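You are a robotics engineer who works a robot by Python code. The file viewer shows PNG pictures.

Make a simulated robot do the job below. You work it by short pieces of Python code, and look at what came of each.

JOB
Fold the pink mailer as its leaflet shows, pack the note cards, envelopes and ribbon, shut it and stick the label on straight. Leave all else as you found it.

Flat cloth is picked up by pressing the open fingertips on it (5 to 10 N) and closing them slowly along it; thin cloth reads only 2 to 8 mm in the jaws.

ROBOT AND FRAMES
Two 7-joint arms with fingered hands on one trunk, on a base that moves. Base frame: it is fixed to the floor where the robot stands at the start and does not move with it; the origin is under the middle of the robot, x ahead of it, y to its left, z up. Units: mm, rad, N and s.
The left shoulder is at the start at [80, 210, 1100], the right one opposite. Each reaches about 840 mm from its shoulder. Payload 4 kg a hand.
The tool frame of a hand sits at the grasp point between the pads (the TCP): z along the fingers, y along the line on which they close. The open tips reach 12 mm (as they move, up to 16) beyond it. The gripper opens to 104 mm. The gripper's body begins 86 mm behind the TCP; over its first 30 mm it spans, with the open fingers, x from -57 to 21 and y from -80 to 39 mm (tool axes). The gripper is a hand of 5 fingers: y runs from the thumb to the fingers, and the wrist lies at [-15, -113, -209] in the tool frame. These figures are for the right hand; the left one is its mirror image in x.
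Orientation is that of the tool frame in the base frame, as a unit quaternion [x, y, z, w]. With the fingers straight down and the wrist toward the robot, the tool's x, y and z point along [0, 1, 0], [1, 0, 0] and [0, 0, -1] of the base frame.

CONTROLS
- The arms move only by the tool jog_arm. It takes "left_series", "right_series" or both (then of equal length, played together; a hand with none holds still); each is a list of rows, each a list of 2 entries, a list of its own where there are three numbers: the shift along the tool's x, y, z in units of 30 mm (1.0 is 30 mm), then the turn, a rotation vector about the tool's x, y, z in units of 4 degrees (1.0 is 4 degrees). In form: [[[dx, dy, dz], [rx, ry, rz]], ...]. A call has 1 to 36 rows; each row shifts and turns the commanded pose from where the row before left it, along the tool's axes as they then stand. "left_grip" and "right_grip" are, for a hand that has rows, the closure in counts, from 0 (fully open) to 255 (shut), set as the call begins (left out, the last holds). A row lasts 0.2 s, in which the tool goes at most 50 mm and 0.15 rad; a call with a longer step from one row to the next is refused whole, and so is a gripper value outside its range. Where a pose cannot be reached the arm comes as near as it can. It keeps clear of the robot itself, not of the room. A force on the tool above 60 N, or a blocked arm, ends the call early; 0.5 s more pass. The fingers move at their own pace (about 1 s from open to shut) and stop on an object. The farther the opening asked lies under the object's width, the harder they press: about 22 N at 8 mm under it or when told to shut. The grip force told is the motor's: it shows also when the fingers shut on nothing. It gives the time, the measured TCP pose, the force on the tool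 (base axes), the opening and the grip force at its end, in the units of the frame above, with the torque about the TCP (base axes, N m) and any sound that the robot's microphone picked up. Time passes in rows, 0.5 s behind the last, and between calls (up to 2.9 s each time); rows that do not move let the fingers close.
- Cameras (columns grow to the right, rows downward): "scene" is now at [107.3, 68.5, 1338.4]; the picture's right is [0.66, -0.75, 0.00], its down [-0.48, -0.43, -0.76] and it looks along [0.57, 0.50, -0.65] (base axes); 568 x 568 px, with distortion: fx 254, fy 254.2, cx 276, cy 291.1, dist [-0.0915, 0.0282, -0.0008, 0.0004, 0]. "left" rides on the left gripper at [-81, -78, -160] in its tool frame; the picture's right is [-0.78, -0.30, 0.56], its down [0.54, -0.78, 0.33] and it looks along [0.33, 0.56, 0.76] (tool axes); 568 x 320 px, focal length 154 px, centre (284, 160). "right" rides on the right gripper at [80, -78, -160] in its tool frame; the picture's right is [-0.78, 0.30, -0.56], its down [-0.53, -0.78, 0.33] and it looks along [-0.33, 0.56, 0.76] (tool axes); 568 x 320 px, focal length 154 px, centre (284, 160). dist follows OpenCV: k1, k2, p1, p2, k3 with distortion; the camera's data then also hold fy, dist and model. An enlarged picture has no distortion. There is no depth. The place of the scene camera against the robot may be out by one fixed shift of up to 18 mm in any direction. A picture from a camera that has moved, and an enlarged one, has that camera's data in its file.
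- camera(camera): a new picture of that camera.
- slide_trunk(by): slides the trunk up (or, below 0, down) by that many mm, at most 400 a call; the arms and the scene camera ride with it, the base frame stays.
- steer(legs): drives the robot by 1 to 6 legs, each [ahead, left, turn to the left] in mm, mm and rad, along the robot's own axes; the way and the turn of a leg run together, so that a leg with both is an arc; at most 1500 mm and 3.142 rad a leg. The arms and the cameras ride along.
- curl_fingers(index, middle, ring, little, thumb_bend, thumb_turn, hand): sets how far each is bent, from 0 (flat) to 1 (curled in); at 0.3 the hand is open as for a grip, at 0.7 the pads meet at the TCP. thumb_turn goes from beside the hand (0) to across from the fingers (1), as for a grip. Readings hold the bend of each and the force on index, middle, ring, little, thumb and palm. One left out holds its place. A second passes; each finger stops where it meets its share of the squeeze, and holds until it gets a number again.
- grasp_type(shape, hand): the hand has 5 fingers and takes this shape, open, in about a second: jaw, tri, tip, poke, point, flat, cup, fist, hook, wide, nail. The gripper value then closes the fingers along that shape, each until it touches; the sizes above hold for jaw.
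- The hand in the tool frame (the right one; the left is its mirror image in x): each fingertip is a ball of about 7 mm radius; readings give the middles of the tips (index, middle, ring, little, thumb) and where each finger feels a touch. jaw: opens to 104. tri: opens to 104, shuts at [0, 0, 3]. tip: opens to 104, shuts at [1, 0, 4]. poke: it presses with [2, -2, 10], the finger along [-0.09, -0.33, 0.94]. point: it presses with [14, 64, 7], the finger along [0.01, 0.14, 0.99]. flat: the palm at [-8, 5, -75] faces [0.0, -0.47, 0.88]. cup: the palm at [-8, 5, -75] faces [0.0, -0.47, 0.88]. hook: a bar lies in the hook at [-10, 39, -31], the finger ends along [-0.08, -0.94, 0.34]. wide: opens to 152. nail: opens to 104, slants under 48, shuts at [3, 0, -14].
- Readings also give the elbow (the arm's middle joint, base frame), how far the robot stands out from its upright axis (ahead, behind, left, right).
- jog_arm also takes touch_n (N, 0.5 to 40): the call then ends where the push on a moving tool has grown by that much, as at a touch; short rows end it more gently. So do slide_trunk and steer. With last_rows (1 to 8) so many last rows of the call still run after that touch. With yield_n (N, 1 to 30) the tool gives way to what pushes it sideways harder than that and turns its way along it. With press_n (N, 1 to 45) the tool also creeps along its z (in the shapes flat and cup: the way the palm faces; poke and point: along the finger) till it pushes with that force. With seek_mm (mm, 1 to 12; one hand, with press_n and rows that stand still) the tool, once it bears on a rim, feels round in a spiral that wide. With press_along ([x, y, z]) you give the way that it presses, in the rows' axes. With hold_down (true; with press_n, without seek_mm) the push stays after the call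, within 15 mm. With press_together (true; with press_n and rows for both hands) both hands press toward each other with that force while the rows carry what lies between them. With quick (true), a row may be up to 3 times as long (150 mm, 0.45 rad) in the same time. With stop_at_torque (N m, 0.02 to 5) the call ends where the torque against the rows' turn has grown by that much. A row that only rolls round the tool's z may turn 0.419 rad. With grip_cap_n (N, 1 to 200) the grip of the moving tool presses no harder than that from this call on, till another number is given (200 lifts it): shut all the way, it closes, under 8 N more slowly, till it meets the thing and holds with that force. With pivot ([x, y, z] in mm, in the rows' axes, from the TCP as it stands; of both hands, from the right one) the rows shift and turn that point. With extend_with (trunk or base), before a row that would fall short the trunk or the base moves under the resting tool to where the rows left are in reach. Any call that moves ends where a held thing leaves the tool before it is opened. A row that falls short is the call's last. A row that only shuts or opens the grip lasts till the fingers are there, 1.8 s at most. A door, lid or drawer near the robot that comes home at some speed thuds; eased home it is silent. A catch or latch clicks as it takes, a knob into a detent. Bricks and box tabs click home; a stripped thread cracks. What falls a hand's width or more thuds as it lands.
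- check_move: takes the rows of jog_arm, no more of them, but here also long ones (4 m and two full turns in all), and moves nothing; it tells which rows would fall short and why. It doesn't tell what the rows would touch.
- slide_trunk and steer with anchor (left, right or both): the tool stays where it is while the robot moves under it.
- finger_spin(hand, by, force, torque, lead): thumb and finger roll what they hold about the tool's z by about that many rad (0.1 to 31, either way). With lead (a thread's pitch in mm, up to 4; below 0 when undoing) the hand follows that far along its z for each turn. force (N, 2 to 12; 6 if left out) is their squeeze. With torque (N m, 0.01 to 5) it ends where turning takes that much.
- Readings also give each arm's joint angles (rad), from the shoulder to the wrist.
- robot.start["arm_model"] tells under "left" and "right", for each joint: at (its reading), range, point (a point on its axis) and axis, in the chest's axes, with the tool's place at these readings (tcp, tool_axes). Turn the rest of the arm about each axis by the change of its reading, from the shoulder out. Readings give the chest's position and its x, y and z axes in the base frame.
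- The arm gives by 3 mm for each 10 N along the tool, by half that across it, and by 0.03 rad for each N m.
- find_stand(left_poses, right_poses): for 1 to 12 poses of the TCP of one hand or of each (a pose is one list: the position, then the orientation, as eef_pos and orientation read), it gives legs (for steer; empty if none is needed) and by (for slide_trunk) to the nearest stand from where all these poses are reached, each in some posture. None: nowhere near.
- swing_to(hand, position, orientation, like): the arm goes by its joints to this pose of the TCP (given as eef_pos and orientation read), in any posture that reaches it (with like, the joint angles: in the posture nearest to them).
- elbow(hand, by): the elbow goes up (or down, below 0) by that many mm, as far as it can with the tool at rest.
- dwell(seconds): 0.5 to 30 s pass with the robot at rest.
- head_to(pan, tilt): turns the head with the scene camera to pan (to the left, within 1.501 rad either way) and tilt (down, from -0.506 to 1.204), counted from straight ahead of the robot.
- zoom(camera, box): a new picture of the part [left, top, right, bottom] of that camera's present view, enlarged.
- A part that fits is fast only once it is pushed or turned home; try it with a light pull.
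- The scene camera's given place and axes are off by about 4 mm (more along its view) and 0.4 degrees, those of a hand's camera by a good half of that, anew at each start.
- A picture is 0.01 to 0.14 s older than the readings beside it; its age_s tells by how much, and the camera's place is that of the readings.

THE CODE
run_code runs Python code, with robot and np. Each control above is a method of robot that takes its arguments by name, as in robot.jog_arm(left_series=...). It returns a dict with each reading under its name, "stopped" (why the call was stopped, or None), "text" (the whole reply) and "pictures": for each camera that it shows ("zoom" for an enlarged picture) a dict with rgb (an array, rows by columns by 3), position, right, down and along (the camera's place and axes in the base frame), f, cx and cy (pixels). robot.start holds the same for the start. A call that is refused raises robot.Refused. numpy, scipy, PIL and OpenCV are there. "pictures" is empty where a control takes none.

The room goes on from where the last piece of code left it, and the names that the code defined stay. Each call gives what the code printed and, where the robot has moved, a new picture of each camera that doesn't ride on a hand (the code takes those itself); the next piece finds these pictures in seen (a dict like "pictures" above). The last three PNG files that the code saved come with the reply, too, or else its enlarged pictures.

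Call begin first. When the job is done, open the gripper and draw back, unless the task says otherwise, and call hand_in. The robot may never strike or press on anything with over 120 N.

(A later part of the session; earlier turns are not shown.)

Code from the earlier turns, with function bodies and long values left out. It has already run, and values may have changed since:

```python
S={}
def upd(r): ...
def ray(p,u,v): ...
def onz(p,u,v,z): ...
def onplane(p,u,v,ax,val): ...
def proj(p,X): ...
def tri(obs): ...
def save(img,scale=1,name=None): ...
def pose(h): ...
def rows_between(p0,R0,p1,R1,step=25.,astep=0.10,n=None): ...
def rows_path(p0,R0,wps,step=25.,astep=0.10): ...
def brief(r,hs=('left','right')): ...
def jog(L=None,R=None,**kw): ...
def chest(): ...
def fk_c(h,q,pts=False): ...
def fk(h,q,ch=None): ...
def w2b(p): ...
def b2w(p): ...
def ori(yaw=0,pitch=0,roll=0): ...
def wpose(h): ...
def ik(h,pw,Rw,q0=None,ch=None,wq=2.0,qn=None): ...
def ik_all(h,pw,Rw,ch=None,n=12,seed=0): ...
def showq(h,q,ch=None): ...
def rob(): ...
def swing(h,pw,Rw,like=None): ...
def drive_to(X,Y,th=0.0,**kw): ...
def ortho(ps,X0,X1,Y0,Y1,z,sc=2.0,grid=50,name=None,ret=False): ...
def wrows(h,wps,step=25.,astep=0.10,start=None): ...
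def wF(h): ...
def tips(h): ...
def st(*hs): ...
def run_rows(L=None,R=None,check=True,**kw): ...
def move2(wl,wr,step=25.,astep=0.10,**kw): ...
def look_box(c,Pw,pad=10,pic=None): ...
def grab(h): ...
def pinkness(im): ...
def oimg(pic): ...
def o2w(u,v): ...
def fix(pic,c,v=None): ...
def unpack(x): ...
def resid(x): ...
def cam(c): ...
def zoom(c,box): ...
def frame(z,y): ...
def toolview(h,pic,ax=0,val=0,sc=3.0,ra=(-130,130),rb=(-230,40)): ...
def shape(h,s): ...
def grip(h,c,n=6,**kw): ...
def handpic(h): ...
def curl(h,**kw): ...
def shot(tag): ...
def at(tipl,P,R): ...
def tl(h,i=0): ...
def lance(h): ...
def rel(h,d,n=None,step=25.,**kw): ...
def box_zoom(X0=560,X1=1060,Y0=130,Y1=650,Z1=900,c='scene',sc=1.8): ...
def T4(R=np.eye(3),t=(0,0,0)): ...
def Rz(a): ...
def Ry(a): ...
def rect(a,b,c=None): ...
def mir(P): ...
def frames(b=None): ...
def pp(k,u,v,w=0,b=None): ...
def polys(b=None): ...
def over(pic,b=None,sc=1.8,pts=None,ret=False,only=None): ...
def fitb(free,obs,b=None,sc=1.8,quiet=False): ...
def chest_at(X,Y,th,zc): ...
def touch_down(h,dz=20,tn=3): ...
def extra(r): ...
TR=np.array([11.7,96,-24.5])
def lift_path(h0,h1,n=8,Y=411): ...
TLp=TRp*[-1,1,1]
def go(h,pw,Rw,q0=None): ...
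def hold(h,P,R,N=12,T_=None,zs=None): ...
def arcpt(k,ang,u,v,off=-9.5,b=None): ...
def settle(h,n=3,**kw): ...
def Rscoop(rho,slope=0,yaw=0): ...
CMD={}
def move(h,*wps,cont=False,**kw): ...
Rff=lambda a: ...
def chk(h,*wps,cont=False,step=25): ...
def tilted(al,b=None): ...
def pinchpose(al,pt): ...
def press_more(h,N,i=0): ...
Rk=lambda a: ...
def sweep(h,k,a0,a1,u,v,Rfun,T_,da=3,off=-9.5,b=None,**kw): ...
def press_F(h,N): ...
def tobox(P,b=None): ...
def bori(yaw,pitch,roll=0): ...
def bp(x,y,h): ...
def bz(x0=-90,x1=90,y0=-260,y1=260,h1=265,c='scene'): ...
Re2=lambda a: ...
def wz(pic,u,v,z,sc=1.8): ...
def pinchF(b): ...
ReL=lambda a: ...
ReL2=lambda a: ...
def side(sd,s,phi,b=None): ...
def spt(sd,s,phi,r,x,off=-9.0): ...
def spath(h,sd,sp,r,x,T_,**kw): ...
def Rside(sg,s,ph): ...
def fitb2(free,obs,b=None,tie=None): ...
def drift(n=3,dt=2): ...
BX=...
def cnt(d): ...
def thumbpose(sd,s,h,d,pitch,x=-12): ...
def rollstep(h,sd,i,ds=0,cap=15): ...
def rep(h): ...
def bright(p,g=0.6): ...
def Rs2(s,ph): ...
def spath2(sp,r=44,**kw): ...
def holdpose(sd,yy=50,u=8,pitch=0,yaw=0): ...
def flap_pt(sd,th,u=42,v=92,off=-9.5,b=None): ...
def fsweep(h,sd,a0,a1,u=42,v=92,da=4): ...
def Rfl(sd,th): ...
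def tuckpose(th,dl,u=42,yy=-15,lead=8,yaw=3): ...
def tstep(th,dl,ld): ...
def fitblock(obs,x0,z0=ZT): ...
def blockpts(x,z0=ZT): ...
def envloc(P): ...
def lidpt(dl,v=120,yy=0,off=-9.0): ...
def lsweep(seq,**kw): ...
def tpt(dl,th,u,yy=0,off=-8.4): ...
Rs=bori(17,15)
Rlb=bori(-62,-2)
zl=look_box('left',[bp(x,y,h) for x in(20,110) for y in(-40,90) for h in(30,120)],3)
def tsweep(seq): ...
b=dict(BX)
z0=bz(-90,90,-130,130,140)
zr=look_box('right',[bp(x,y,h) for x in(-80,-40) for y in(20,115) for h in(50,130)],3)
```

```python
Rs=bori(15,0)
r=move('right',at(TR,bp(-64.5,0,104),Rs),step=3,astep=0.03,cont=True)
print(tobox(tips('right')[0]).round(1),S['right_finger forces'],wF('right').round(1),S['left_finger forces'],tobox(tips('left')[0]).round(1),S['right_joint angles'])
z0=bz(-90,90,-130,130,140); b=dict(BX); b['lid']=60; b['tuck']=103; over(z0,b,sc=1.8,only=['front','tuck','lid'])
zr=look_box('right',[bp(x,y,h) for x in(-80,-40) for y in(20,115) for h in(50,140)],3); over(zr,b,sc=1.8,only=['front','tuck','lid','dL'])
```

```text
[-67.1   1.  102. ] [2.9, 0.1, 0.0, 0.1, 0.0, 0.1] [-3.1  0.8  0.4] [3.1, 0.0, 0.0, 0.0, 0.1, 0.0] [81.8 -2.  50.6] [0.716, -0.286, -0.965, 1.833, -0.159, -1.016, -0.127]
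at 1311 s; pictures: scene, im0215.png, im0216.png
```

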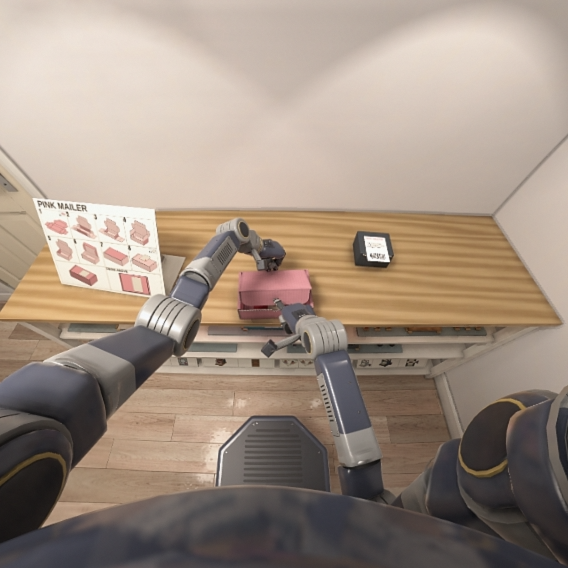

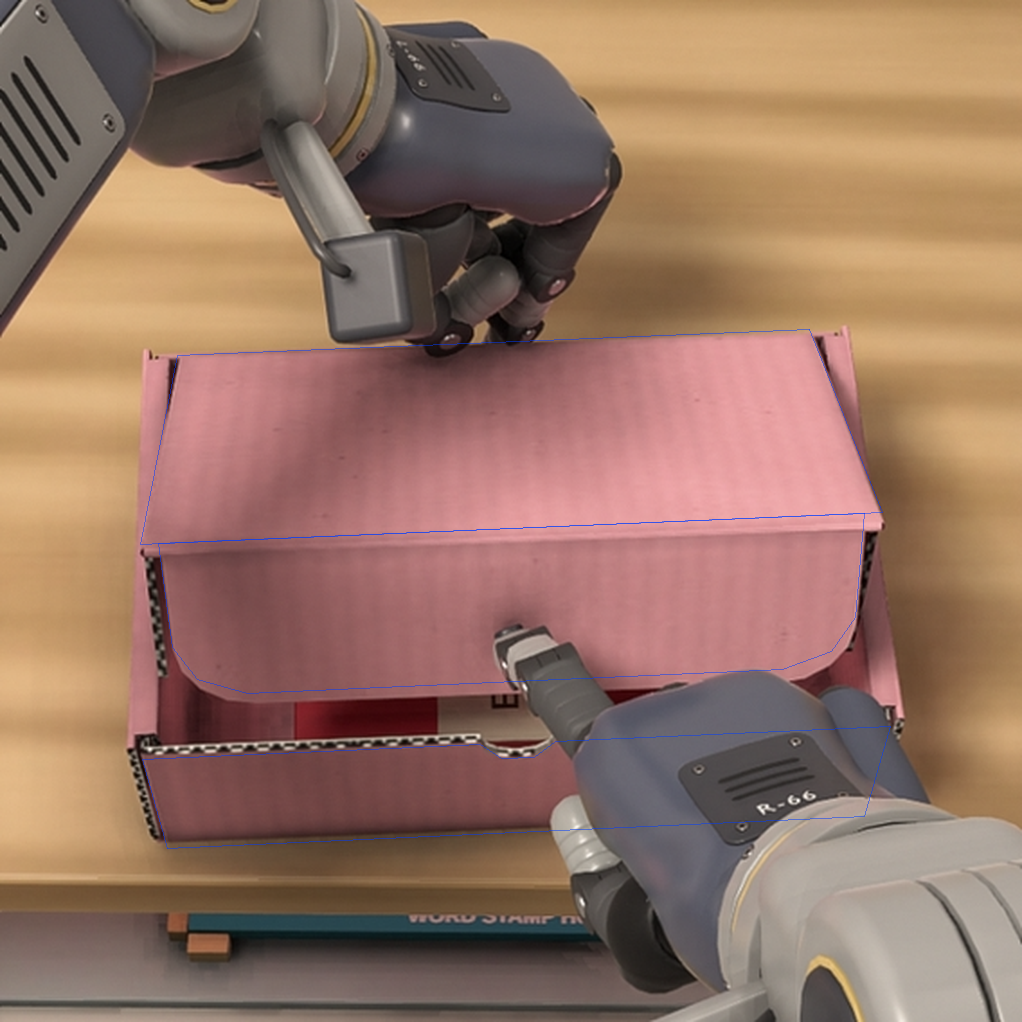

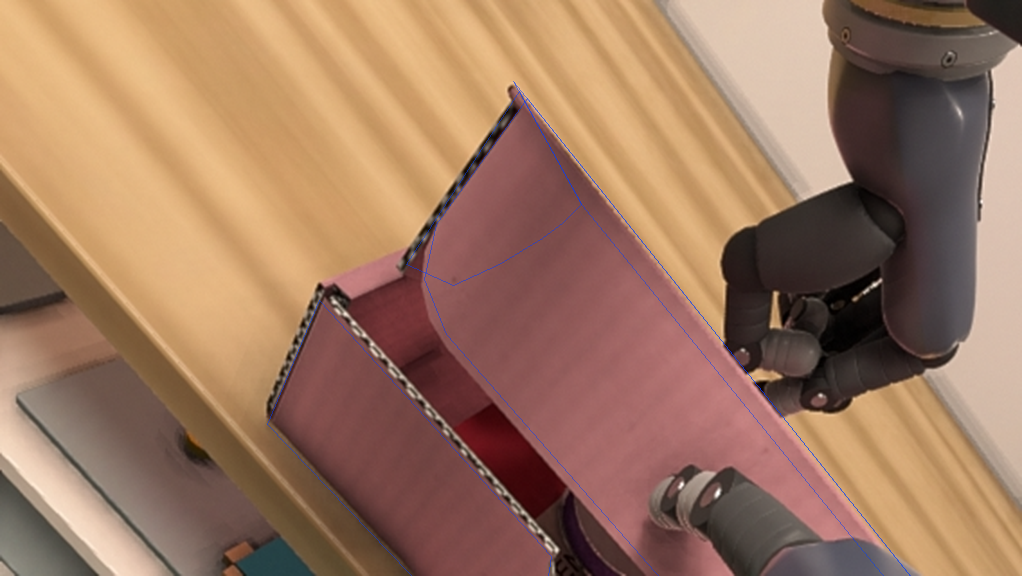

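```python
BX['x']+=2
def tfb(a,n=2,g=0.7):
    want=tpt(*a)
    for k in range(n):
        p,R=CMD['right']; e=want-tips('right')[0]
        if k>0 and np.linalg.norm(e)<1.2: break
        if k>0: e=e*g
        r=move('right',(p+e,R),step=2.5,cont=True)
    print(a,'tip',tobox(tips('right')[0]).round(1),'want',tobox(want).round(1),'R',S['right_finger forces'],wF('right').round(1),'L',S['left_finger forces'],tobox(tips('left')[0]).round(1))
tfb((63,104,35)); tfb((65.5,104,35))
b=dict(BX); b['lid']=65.5; b['tuck']=104; z0=bz(-90,90,-130,130,140); over(z0,b,sc=1.8,only=['front','tuck','lid'])
zr=look_box('right',[bp(x,y,h) for x in(-80,-40) for y in(20,115) for h in(50,130)],3); over(zr,b,sc=1.8,only=['front','tuck','lid','dL'])
```

```text
(63, 104, 35) tip [-63.2   0.4 101.9] want [-66.6   0.   97.6] R [4.5, 0.0, 0.1, 0.0, 0.0, 0.0] [-4.1  0.9  1.6] L [3.3, 0.0, 0.1, 0.0, 0.0, 0.0] [79.8 -1.9 50.5]
(65.5, 104, 35) tip [-67.7   0.8  93.2] want [-67.9  -0.   91.5] R [2.3, 0.0, 0.0, 0.1, 0.0, 0.1] [-1.7 -1.4  0.6] L [3.3, 0.0, 0.1, 0.0, 0.0, 0.0] [79.8 -2.1 50.5]
at 1316 s; pictures: scene, im0217.png, im0218.png
```

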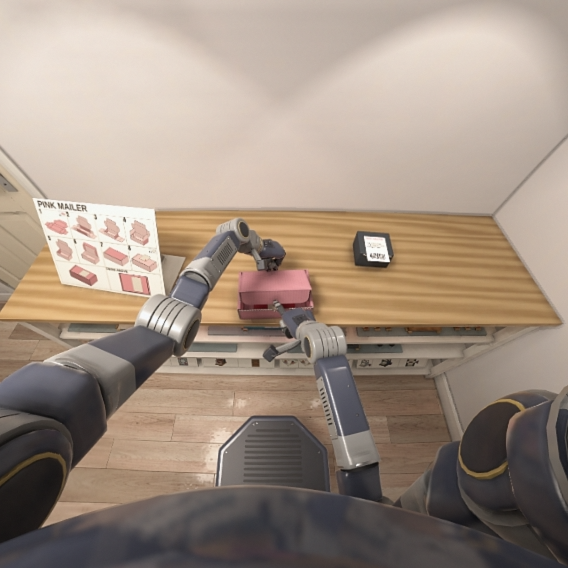

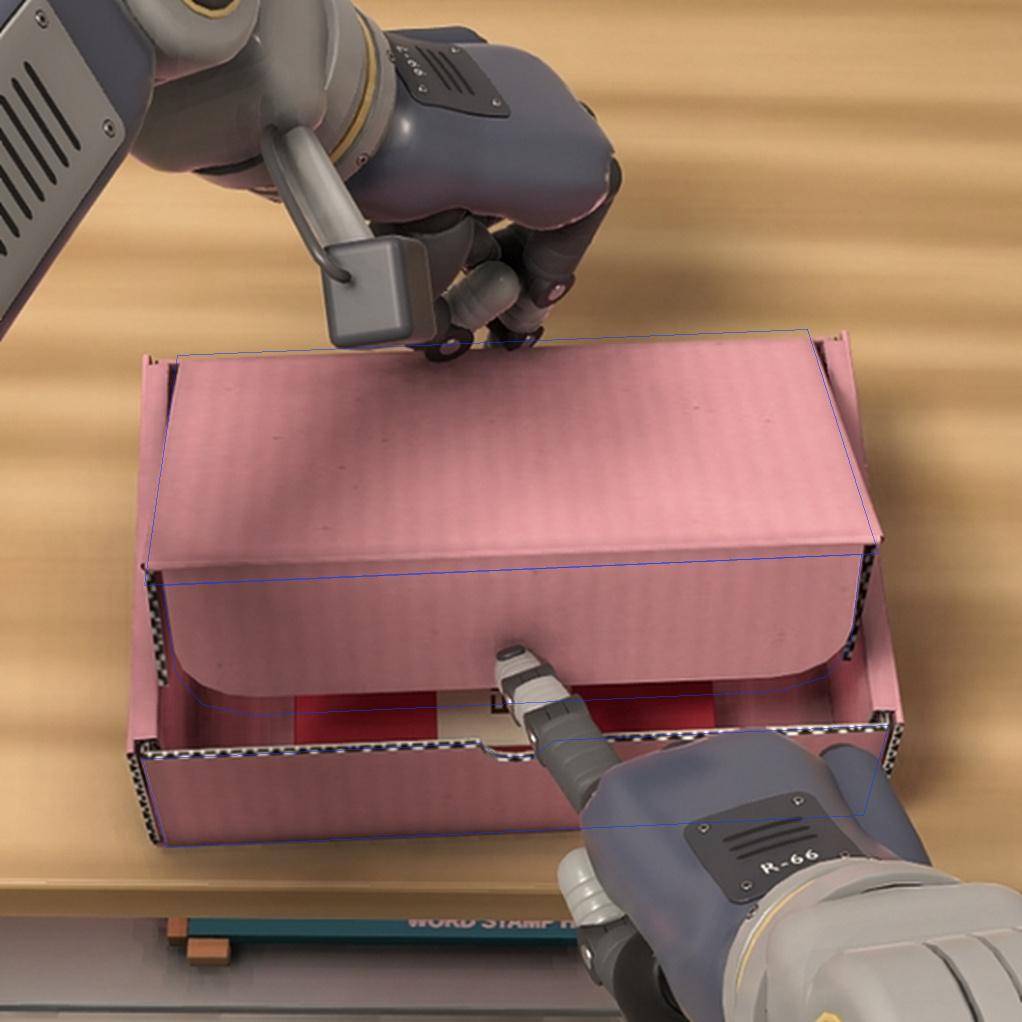

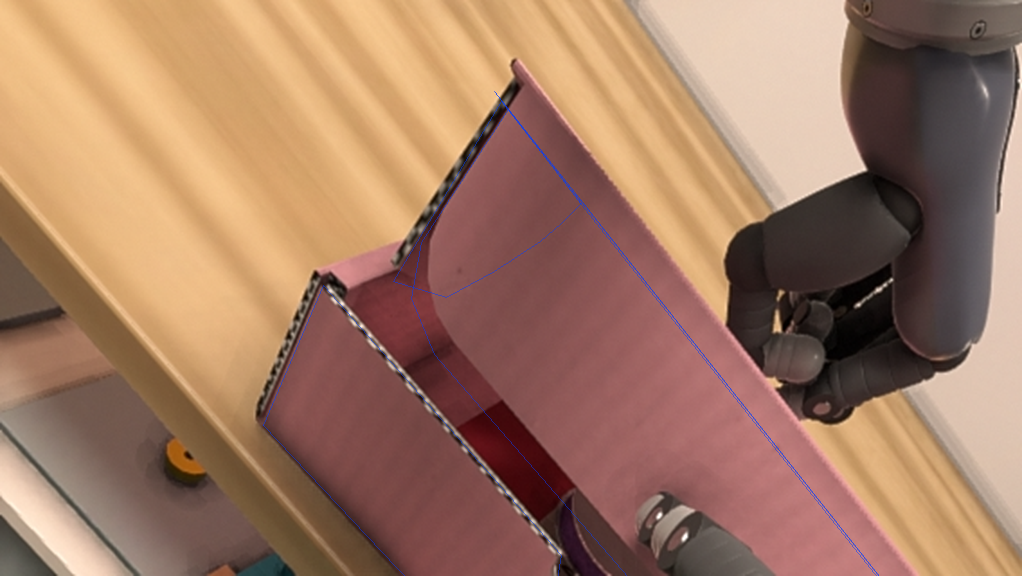

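```python
b=fitb2(['x','y','lid','tuck'],[(z0,1.8,'front',63,-110.5,145,754),(z0,1.8,'front',0,-110.5,163,843),(z0,1.8,'front',63,110.5,888,726),(z0,1.8,'lid',140,-103,883,540),(z0,1.8,'lid',140,103,143,568),(z0,1.8,'tuck',57,78,255,696),(z0,1.8,'tuck',57,-78,775,675),(zr,1.8,'lid',140,103,514,62),(zr,1.8,'tuck',57,78,455,331),(zr,1.8,'front',63,-110.5,324,283)],b=b)
BX.update(b); Fm=frames()
print('ball in tuck frame',(np.linalg.inv(Fm['tuck'])@np.r_[tips('right')[0],1]).round(1),'tuck tip',tobox(pp('tuck',57,0,-1.4)))
```

```text
{'x': 687.8, 'y': 362.4, 'lid': 62.8, 'tuck': 107.2} res [4.6 4.5 1.4 6.6 2.7 5.5 3.7 4.7 5.2 1.9]
ball in tuck frame [ 39.4   0.7 -10.8   1. ] tuck tip [-62.01   0.    74.19]
at 1316 s; pictures: none, as the robot has not moved
```

```python
cur=(62.8,107.2,39.4)
def trel(new):
    global cur
    d=tpt(*new,off=-10.8)-tpt(*cur,off=-10.8); p,R=CMD['right']
    r=move('right',(p+d,R),step=1.5,cont=True); cur=new
    print(new,'tip',tobox(tips('right')[0]).round(1),'want',tobox(tpt(*new,off=-10.8)).round(1),'R',S['right_finger forces'],wF('right').round(1),'L',S['left_finger forces'],tobox(tips('left')[0]).round(1))
trel((65.5,105.5,39.4)); trel((68,104.5,39.4))
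b=dict(BX); b['lid']=68; b['tuck']=104.5; z0=bz(-90,90,-130,130,140); over(z0,b,sc=1.8,only=['front','tuck','lid'])
zr=look_box('right',[bp(x,y,h) for x in(-80,-40) for y in(20,115) for h in(50,130)],3); over(zr,b,sc=1.8,only=['front','tuck','lid','dL'])
```

```text
(65.5, 105.5, 39.4) tip [-74.6  -0.2  81.7] want [-70.2  -0.   87.2] R [1.7, 0.0, 0.0, 0.0, 0.1, 0.1] [-1.6 -0.3  1.2] L [2.6, 0.1, 0.1, 0.0, 0.0, 0.1] [79.4 -2.3 50.2]
(68, 104.5, 39.4) tip [-77.4  -1.5  72.5] want [-71.8  -0.   81.2] R [0.0, 0.0, 0.1, 0.1, 0.1, 0.0] [-0.2  0.1  0. ] L [0.0, 0.0, 0.1, 0.1, 0.0, 0.1] [77.7 -1.  48.1]
at 1319 s; pictures: scene, im0219.png, im0220.png
```

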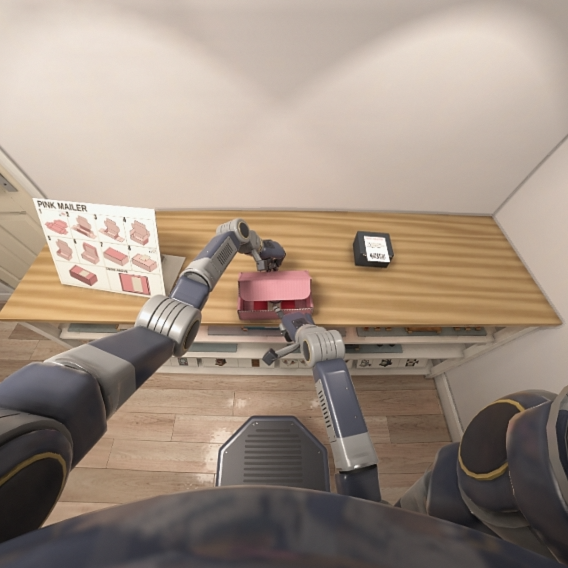

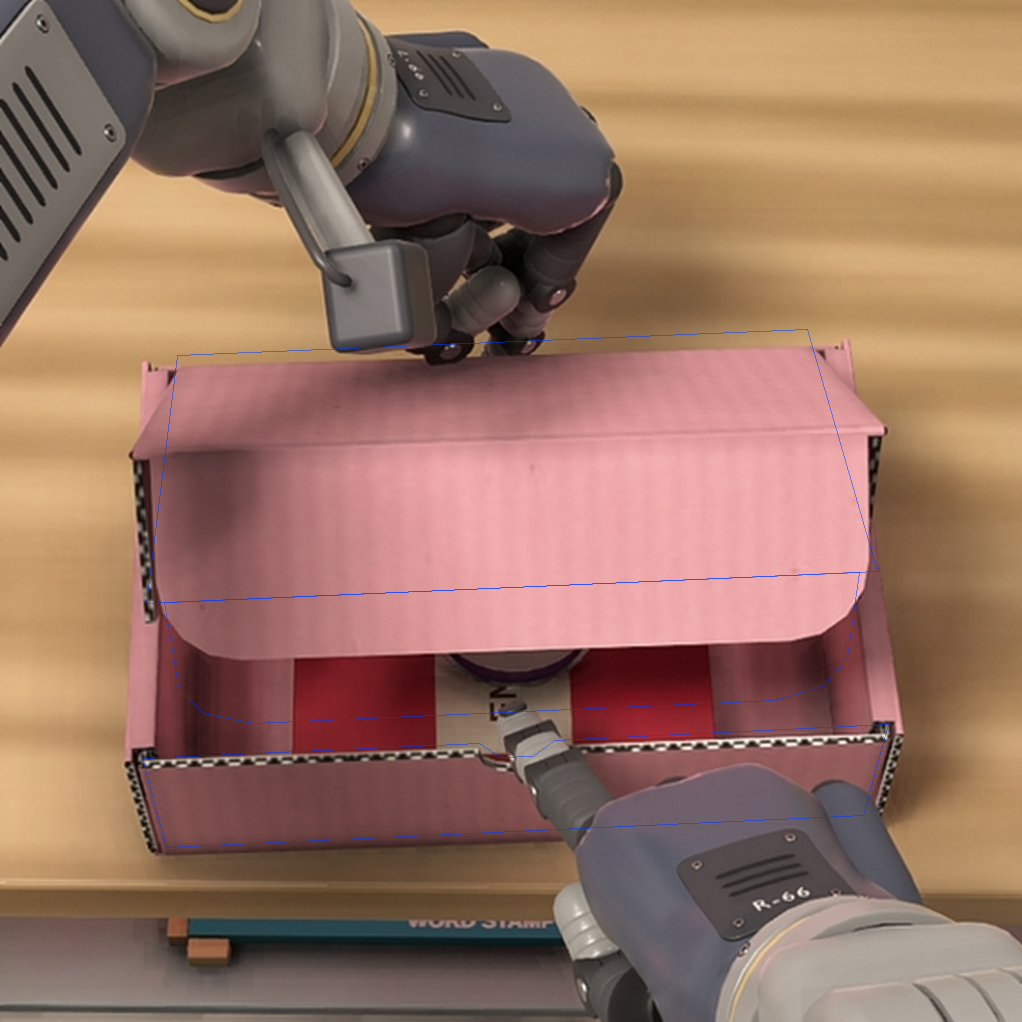

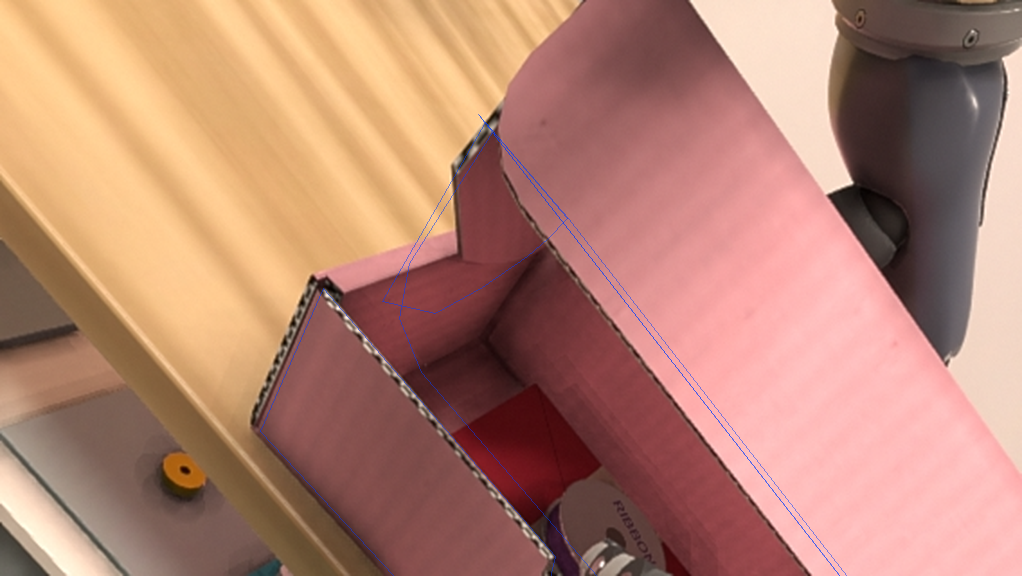

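```python
p,R=wpose('right'); r=move('right',(p+[-60,-30,10],R),(p+[-70,-40,110],R),step=15)
shape('right','jaw'); grip('right',cnt(64),n=5,grip_cap_n=200)
pR,RR=wpose('right'); loc=[RR.inv().apply(t-pR).round(1) for t in tips('right')]; print(loc)
pL,RL=wpose('left'); print('left cam',tobox(pL+RL.apply([-81,-78,-160])).round())
z0=bz(-110,110,-130,130,190); b=dict(BX); b['lid']=46; b['tuck']=70; b['x']-=2; over(z0,b,sc=1.8,only=['front','tuck','lid'])
```

```text
[array([ 6.7, 31.4,  3.8]), array([-10.7,  32.2,   4.1]), array([-27.9,  33.3,  -0.6]), array([-42.1,  34.8, -11.7]), array([  0.4, -32. ,   2.8])]
left cam [-27.  30. 215.]
at 1325 s; pictures: scene, im0221.png
```

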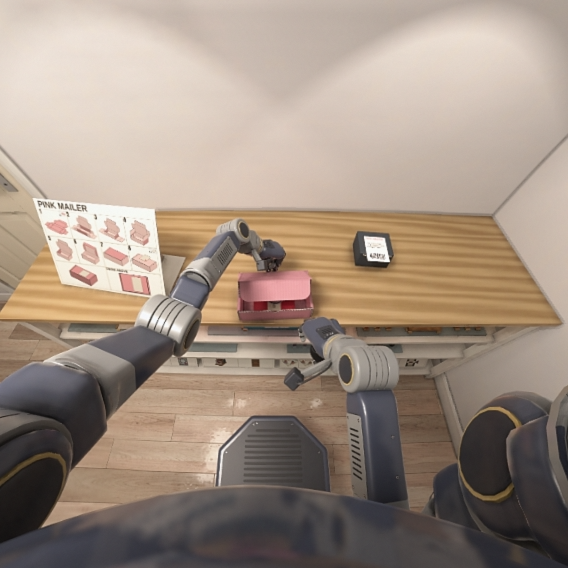

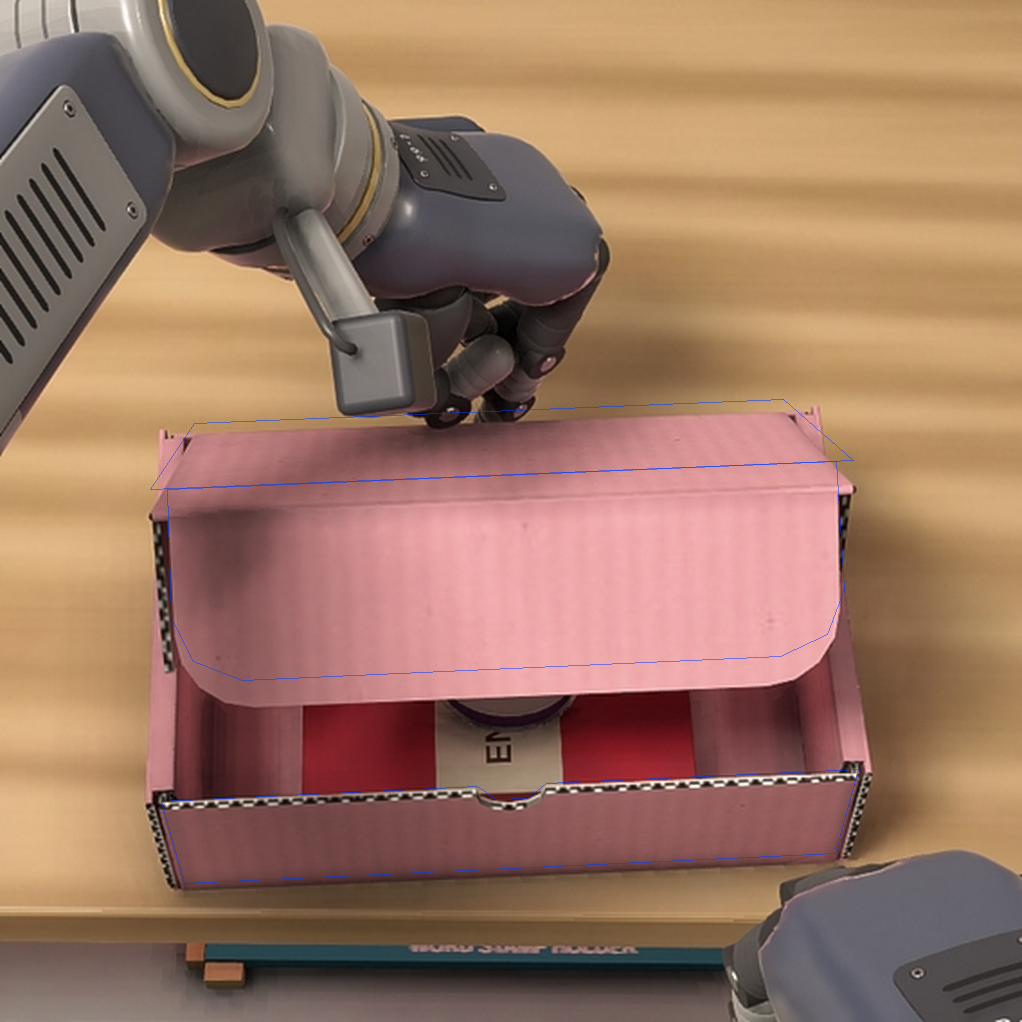

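```python
b=fitb2(['x','y','yaw','lid','tuck'],[(z0,1.8,'front',63,-110.5,163,805),(z0,1.8,'front',0,-110.5,183,887),(z0,1.8,'front',63,110.5,858,774),(z0,1.8,'front',0,110.5,840,859),(z0,1.8,'lid',140,-103,855,489),(z0,1.8,'lid',140,103,151,517),(z0,1.8,'tuck',57,78,250,706),(z0,1.8,'tuck',57,-78,775,685)],b=b)
BX.update(b)
r=move('left',at(TLp,bp(100,0,60),Rlb),at(TLp,bp(100,20,150),Rlb),at(TLp,bp(20,150,200),bori(-75,8)),step=15)
drive_to(210,362,0.0)
Rlb=bori(-88,10)
q=None
for P in [bp(105,0,150),bp(80,0,48)]:
    p,R=at(TLp,P,Rlb); q,e,er=ik('left',p,R,q); print(e.round(1),end=' '); showq('left',q.round(2))
r=move('left',at(TLp,bp(105,40,170),Rlb),at(TLp,bp(100,0,110),Rlb),at(TLp,bp(95,0,48),Rlb),step=15); print([tobox(t).round() for t in tips('left')],wF('left'))
pL,RL=wpose('left'); print('left cam',tobox(pL+RL.apply([-81,-78,-160])).round()); st()
z0=bz(-110,110,-130,130,190); over(z0,sc=1.8,only=['front','tuck','lid'])
```

```text
{'x': 684.2, 'y': 361.9, 'yaw': 3.1, 'lid': 48.9, 'tuck': 82.1} res [0.9 2.  2.  3.4 0.3 1.7 1.4 0.9]
robot (array([207.99, 363.92]), 0.0020000000000000018) None
0.0 left [-0.01  0.82 -0.25  0.8   0.98 -1.39 -1.36] elbow [ 500.  577. 1133.] wrist [ 793.  519. 1162.]
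0.0 left [-0.04  0.72 -0.24  0.62  1.02 -1.21 -1.58] elbow [ 477.  572. 1113.] wrist [ 767.  516. 1060.]
[array([94.,  2., 48.]), array([104.,  16.,  97.]), array([120.,  20., 105.]), array([132.,  22., 111.]), array([89., 12., 92.])] [-0.59 -0.25  0.8 ]
left cam [ 12. 105. 195.]
 left: p=[779.8 369.9 873.9] z=[ 0.01 -0.17 -0.98] y=[ 0.09 -0.98  0.17] F=[-0.6 -0.3  0.8] w=0.2 q=[-0.05  0.79 -0.23  0.5   1.03 -1.2  -1.62] ff=[0.0, 0.0, 0.0, 0.0, 0.0, 0.0]
 right: p=[527.3 270.9 982.4] z=[-0. -0. -1.] y=[ 0.95  0.31 -0.  ] F=[-0.5 -1.2  0. ] w=48.9 q=[ 0.49 -0.56 -0.67  2.27 -0.15 -1.19 -0.32] ff=[0.1, 0.1, 0.0, 0.0, 0.1, 0.0]
at 1335 s; pictures: scene, im0222.png
```

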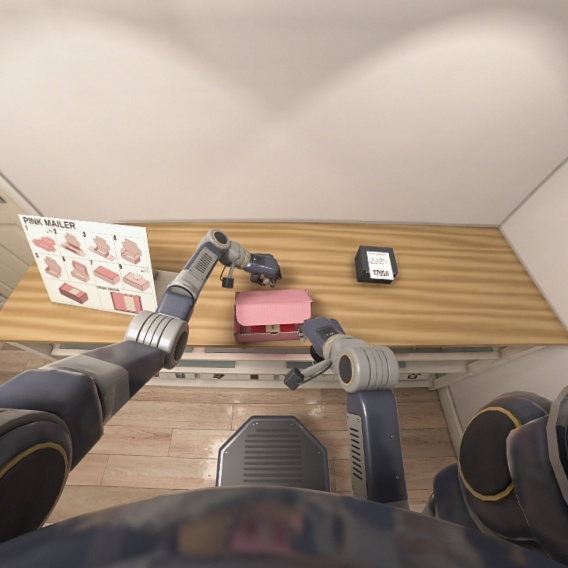

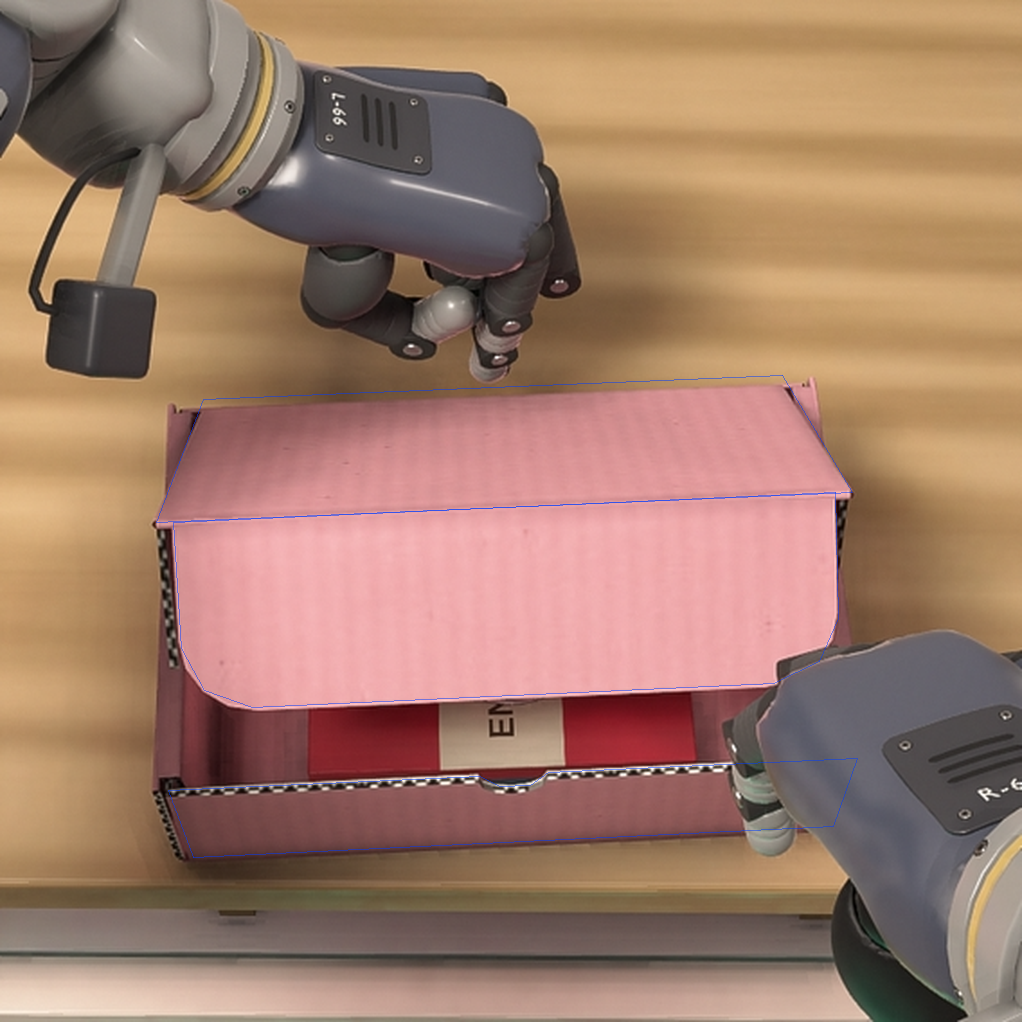

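```python
zr=look_box('right',[bp(x,y,h) for x in(-90,0) for y in(-110,115) for h in(50,170)],3); over(zr,sc=1.8,only=['front','tuck','lid','dL'])
print(tobox(b2w(zr['position'])))
b=dict(BX); b['tuck']=68; over(zr,b,sc=1.8,only=['front','tuck','lid','dL'])
```

```text
[-257.19  -22.37  320.02]
at 1335 s; pictures: im0223.png, im0224.png
```

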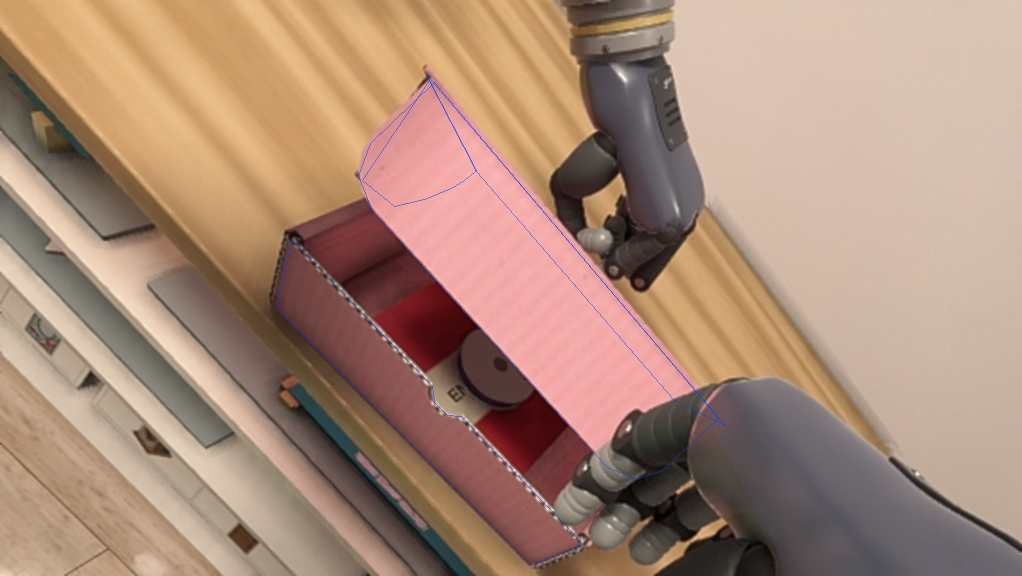

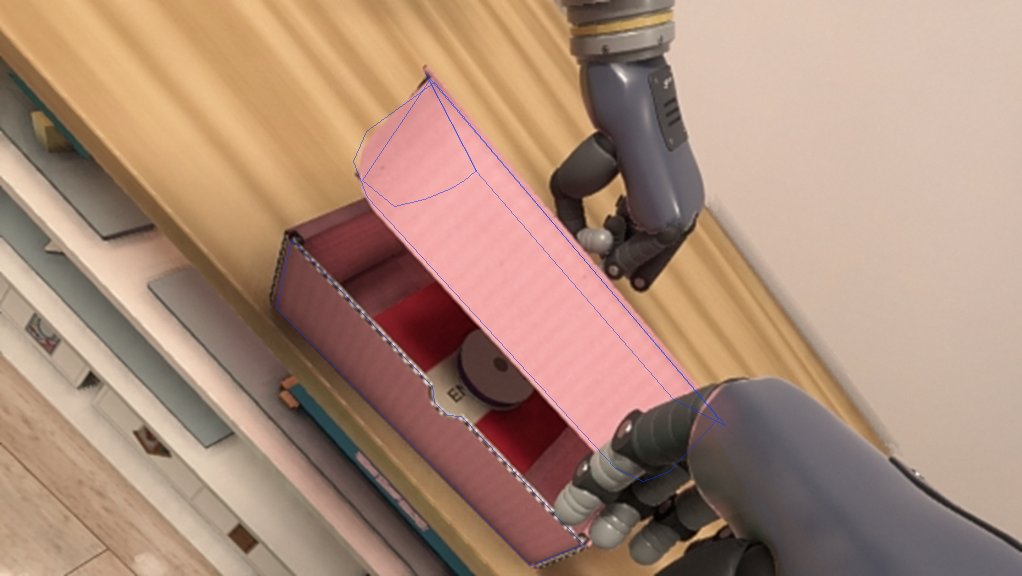

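```python
from scipy.optimize import brentq
BX['tuck']=78
r=move('left',at(TLp,bp(80,0,48),Rlb),step=3,cont=True); print(tobox(tips('left')[0]),S['left_finger forces'])
TT=np.array([0.4,-32,2.8]); TM=np.array([-10.7,32.2,4.1])
def jpose(dl,th,u,foff=-9.0,toff=-9.3,yaw=6):
    b=dict(BX); b['lid']=dl; b['tuck']=th; Fi=np.linalg.inv(frames(b)['lid']); T=pp('tuck',u,0,toff,b)
    def g(pt):
        p,R=at(TT,T,bori(yaw,pt)); return (Fi@np.r_[p+R.apply(TM),1])[2]-foff
    pt=brentq(g,-25,50); return at(TT,T,bori(yaw,pt)),pt
JP=[(49,78,37,-12),(53,84,36,-11),(57,92,34.5,-10),(60,99,33,-9),(62,102,32,-9),(65,102,32,-9),(68,102,31.5,-9),(71,101,31,-9),(74,99,30,-9)]
q=np.array([0.0,0.1,-0.5,1.7,-0.2,-1.3,0.5])
for a in JP:
    (p,R),pt=jpose(*a); q,e,er=ik('right',p,R,q); print(a,round(pt,1),tobox(p).round(),end=' '); showq('right',q.round(2))
(p0,R0),_=jpose(*JP[0])
r=move('right',(p0+[-70,-40,50],R0),(p0+[-8,0,30],R0),step=15)
r=move('right',(p0,R0),step=4,cont=True); rep('right'); st('right')
z0=bz(-110,110,-130,130,190); over(z0,sc=1.8,only=['front','tuck','lid'])
```

```text
[78.91  2.41 48.43] [0.5, 0.1, 0.0, 0.0, 0.0, 0.1]
(49, 78, 37, -12) 4.4 [-34.   3. 149.] right [-0.1   0.13 -0.59  1.8  -0.3  -1.29  0.55] elbow [ 317.  145. 1052.] wrist [ 524.  327. 1170.]
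(53, 84, 36, -11) 7.9 [-37.   3. 138.] right [-0.1   0.05 -0.59  1.8  -0.38 -1.17  0.57] elbow [ 293.  143. 1051.] wrist [ 509.  326. 1151.]
(57, 92, 34.5, -10) 10.7 [-38.   3. 126.] right [-0.09 -0.01 -0.59  1.78 -0.44 -1.06  0.6 ] elbow [ 275.  141. 1052.] wrist [ 500.  324. 1131.]
(60, 99, 33, -9) 11.6 [-37.   3. 118.] right [-0.09 -0.02 -0.58  1.76 -0.47 -1.01  0.61] elbow [ 272.  141. 1052.] wrist [ 500.  322. 1123.]
(62, 102, 32, -9) 12.7 [-37.   3. 114.] right [-0.1  -0.04 -0.58  1.75 -0.5  -0.97  0.63] elbow [ 266.  140. 1052.] wrist [ 495.  324. 1116.]
(65, 102, 32, -9) 15.7 [-39.   3. 108.] right [-0.1  -0.09 -0.57  1.74 -0.58 -0.88  0.68] elbow [ 251.  139. 1054.] wrist [ 485.  321. 1102.]
(68, 102, 31.5, -9) 18.2 [-41.   3. 102.] right [-0.1  -0.13 -0.57  1.72 -0.66 -0.8   0.74] elbow [ 239.  137. 1056.] wrist [ 475.  321. 1088.]
(71, 101, 31, -9) 20.6 [-43.   3.  96.] right [-0.09 -0.17 -0.57  1.7  -0.75 -0.73  0.8 ] elbow [ 227.  137. 1059.] wrist [ 466.  319. 1075.]
(74, 99, 30, -9) 22.4 [-45.   3.  91.] right [-0.09 -0.2  -0.57  1.68 -0.83 -0.67  0.87] elbow [ 219.  136. 1061.] wrist [ 457.  319. 1063.]
thumb [-64.    1.3 141.5] idx [ -1.7  14.1 145.5] [0.0, 0.0, 0.1, 0.0, 0.1, 0.0] [-0.3 -0.1  0.9] w 48.9
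 right: p=[651.6 364.3 969.3] z=[ 0.08  0.02 -1.  ] y=[0.98 0.16 0.08] F=[-0.3 -0.1  0.9] w=48.9 q=[ 1.36 -0.35 -1.76  1.81 -0.47 -1.14  0.16] ff=[0.0, 0.0, 0.1, 0.0, 0.1, 0.0]
at 1342 s; pictures: scene, im0225.png
```

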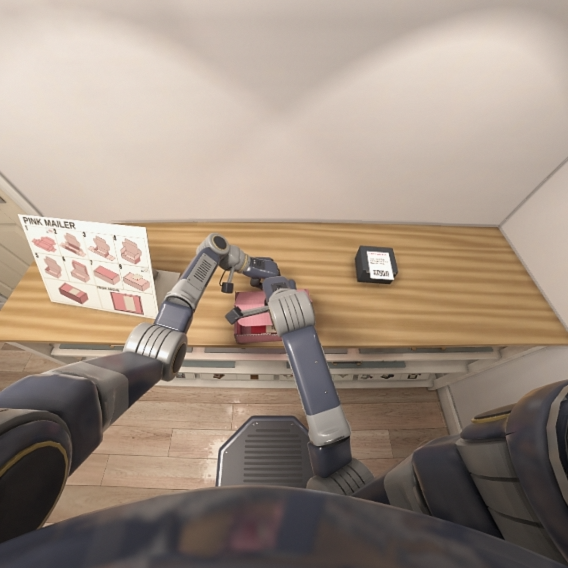

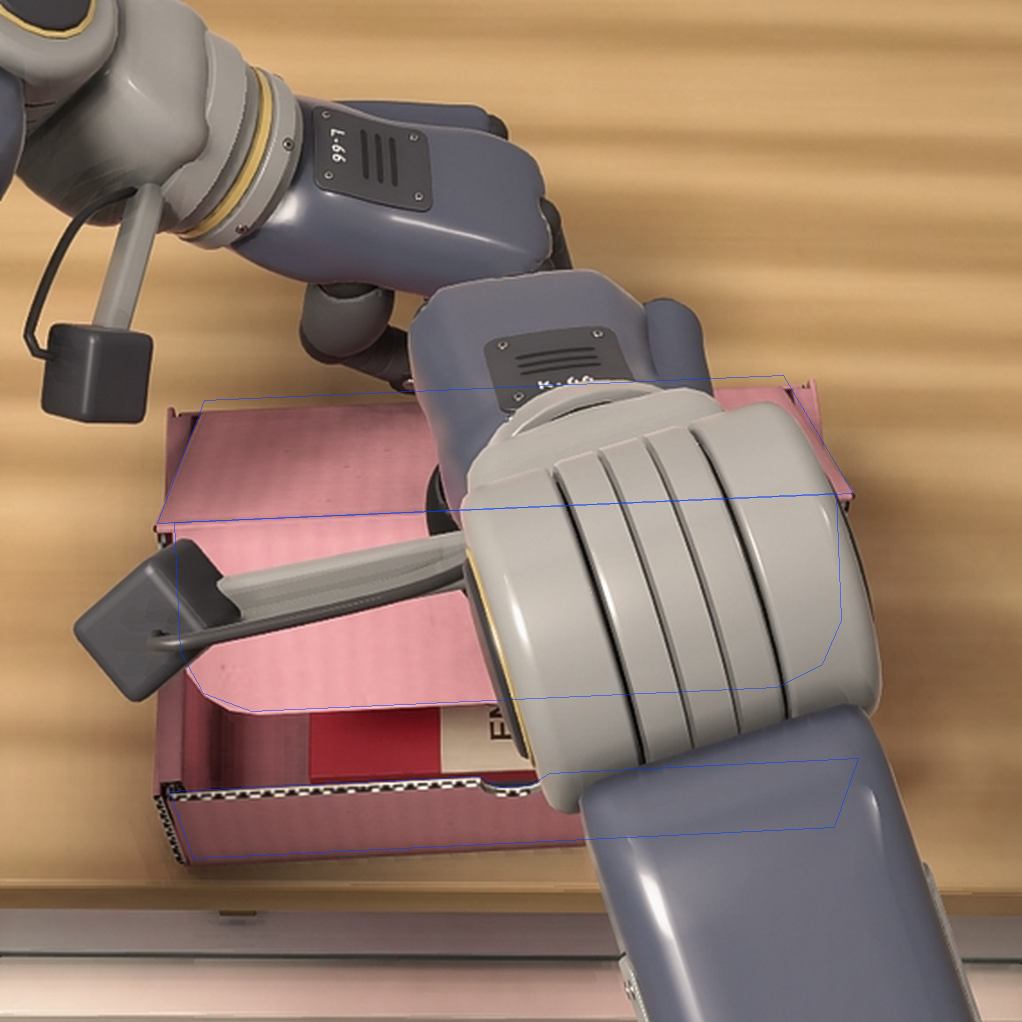

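```python
print(S['right_elbow'],b2w(np.array(S['right_elbow'])))
ok=chk('right',*[jpose(*a)[0] for a in JP[1:]])
print(ok)
```

```text
[175.5, 304.4, 1068.8] [ 249.59  247.31 1068.8 ]
8 every row is in reach
True
at 1342 s; pictures: scene
```

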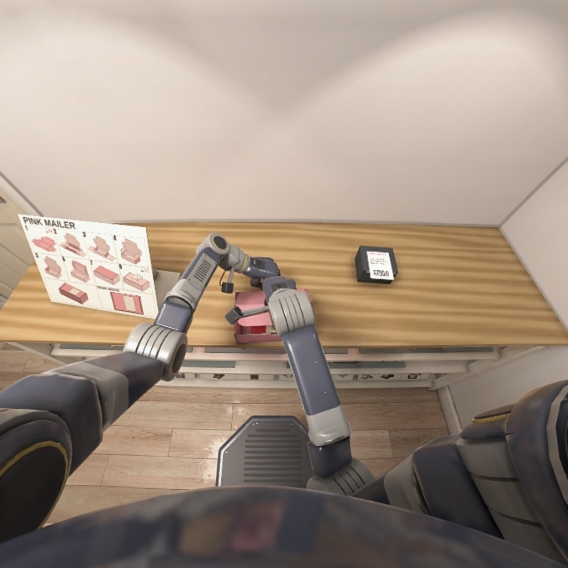

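```python
r=move('right',(p0+[-8,0,30],R0),(p0+[0,-110,90],R0),step=15)
q,e,er=ik('right',p0+[0,-110,90],R0,np.array([-0.1,0.3,-0.3,1.8,-0.2,-1.4,0.3]))
showq('right',q.round(2)); r=swing('right',p0+[0,-110,90],R0,q); extra(r); st('right')
r=move('right',(p0+[-8,0,30],R0),step=15)
r=move('right',(p0,R0),step=4,cont=True); rep('right'); st(); print(b2w(np.array(S['right_elbow'])),tobox(tips('left')[0]))
```

```text
right [-0.03  0.15 -0.25  2.13 -0.06 -1.56  0.12] elbow [ 320.  150. 1052.] wrist [ 525.  217. 1261.]
 right: p=[ 649.8  252.5 1060.9] z=[ 0.07  0.01 -1.  ] y=[0.99 0.15 0.08] F=[ 0.3  0.4 -0.5] w=48.9 q=[ 0.01  0.15 -0.29  2.14 -0.05 -1.56  0.12] ff=[0.1, 0.0, 0.0, 0.0, 0.0, 0.0]
thumb [-66.2   0.8 143.6] idx [ -4.   14.1 147.2] [0.0, 0.1, 0.0, 0.0, 0.0, 0.1] [-0.4  0.6  0.2] w 48.9
 left: p=[765.1 369.1 874.3] z=[ 0.02 -0.17 -0.99] y=[ 0.09 -0.98  0.17] F=[-0.2 -0.3 -0.5] w=0.2 q=[-0.04  0.72 -0.24  0.64  1.01 -1.22 -1.57] ff=[0.0, 0.0, 0.1, 0.1, 0.0, 0.0]
 right: p=[649.4 363.9 971.2] z=[ 0.07  0.01 -1.  ] y=[0.98 0.16 0.07] F=[-0.4  0.6  0.2] w=48.9 q=[-0.22  0.12 -0.46  1.81 -0.3  -1.29  0.52] ff=[0.0, 0.1, 0.0, 0.0, 0.0, 0.1]
[ 314.63  150.   1051.6 ] [79.99  1.61 48.85]
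at 1353 s; pictures: scene
```

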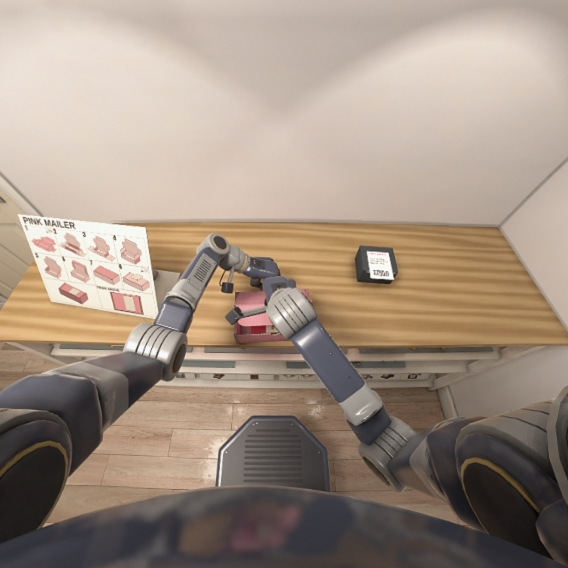

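```python
def jstep(*aa):
    r=move('right',*[jpose(*a)[0] for a in aa],step=3,astep=0.03,cont=True)
    a=aa[-1]; b=dict(BX); b['lid']=a[0]; b['tuck']=a[1]
    print(a,'thumb',tobox(tips('right')[4]).round(1),'want',tobox(pp('tuck',a[2],0,-9.3,b)).round(1),S['right_finger forces'],wF('right').round(1),'L',S['left_finger forces'][0],tobox(tips('left')[0]).round(1)); return b
jstep(*JP[1:3]); b=jstep(*JP[3:5])
z0=bz(-90,90,-130,130,140); over(z0,b,sc=1.8,only=['front','tuck','lid'])
zr=look_box('right',[bp(x,y,h) for x in(-80,-40) for y in(0,115) for h in(50,140)],3); over(zr,b,sc=1.8,only=['front','tuck','lid','dL']); print(tobox(b2w(zr['position'])))
```

```text
(57, 92, 34.5, -10) thumb [-71.4  -0.1 118. ] want [-68.5   0.  117.8] [0.5, 0.0, 0.0, 0.0, 1.7, 0.1] [-1.9 -0.7  1.5] L 0.4 [79.8  1.7 49.1]
(62, 102, 32, -9) thumb [-69.3  -0.7 103.8] want [-67.   -0.  103.8] [1.9, 0.3, 0.1, 0.0, 2.4, 0.1] [-2.4  0.   2.4] L 1.0 [79.9  1.9 49.2]
[-155.39   70.89  253.72]
at 1356 s; pictures: scene, im0226.png, im0227.png
```

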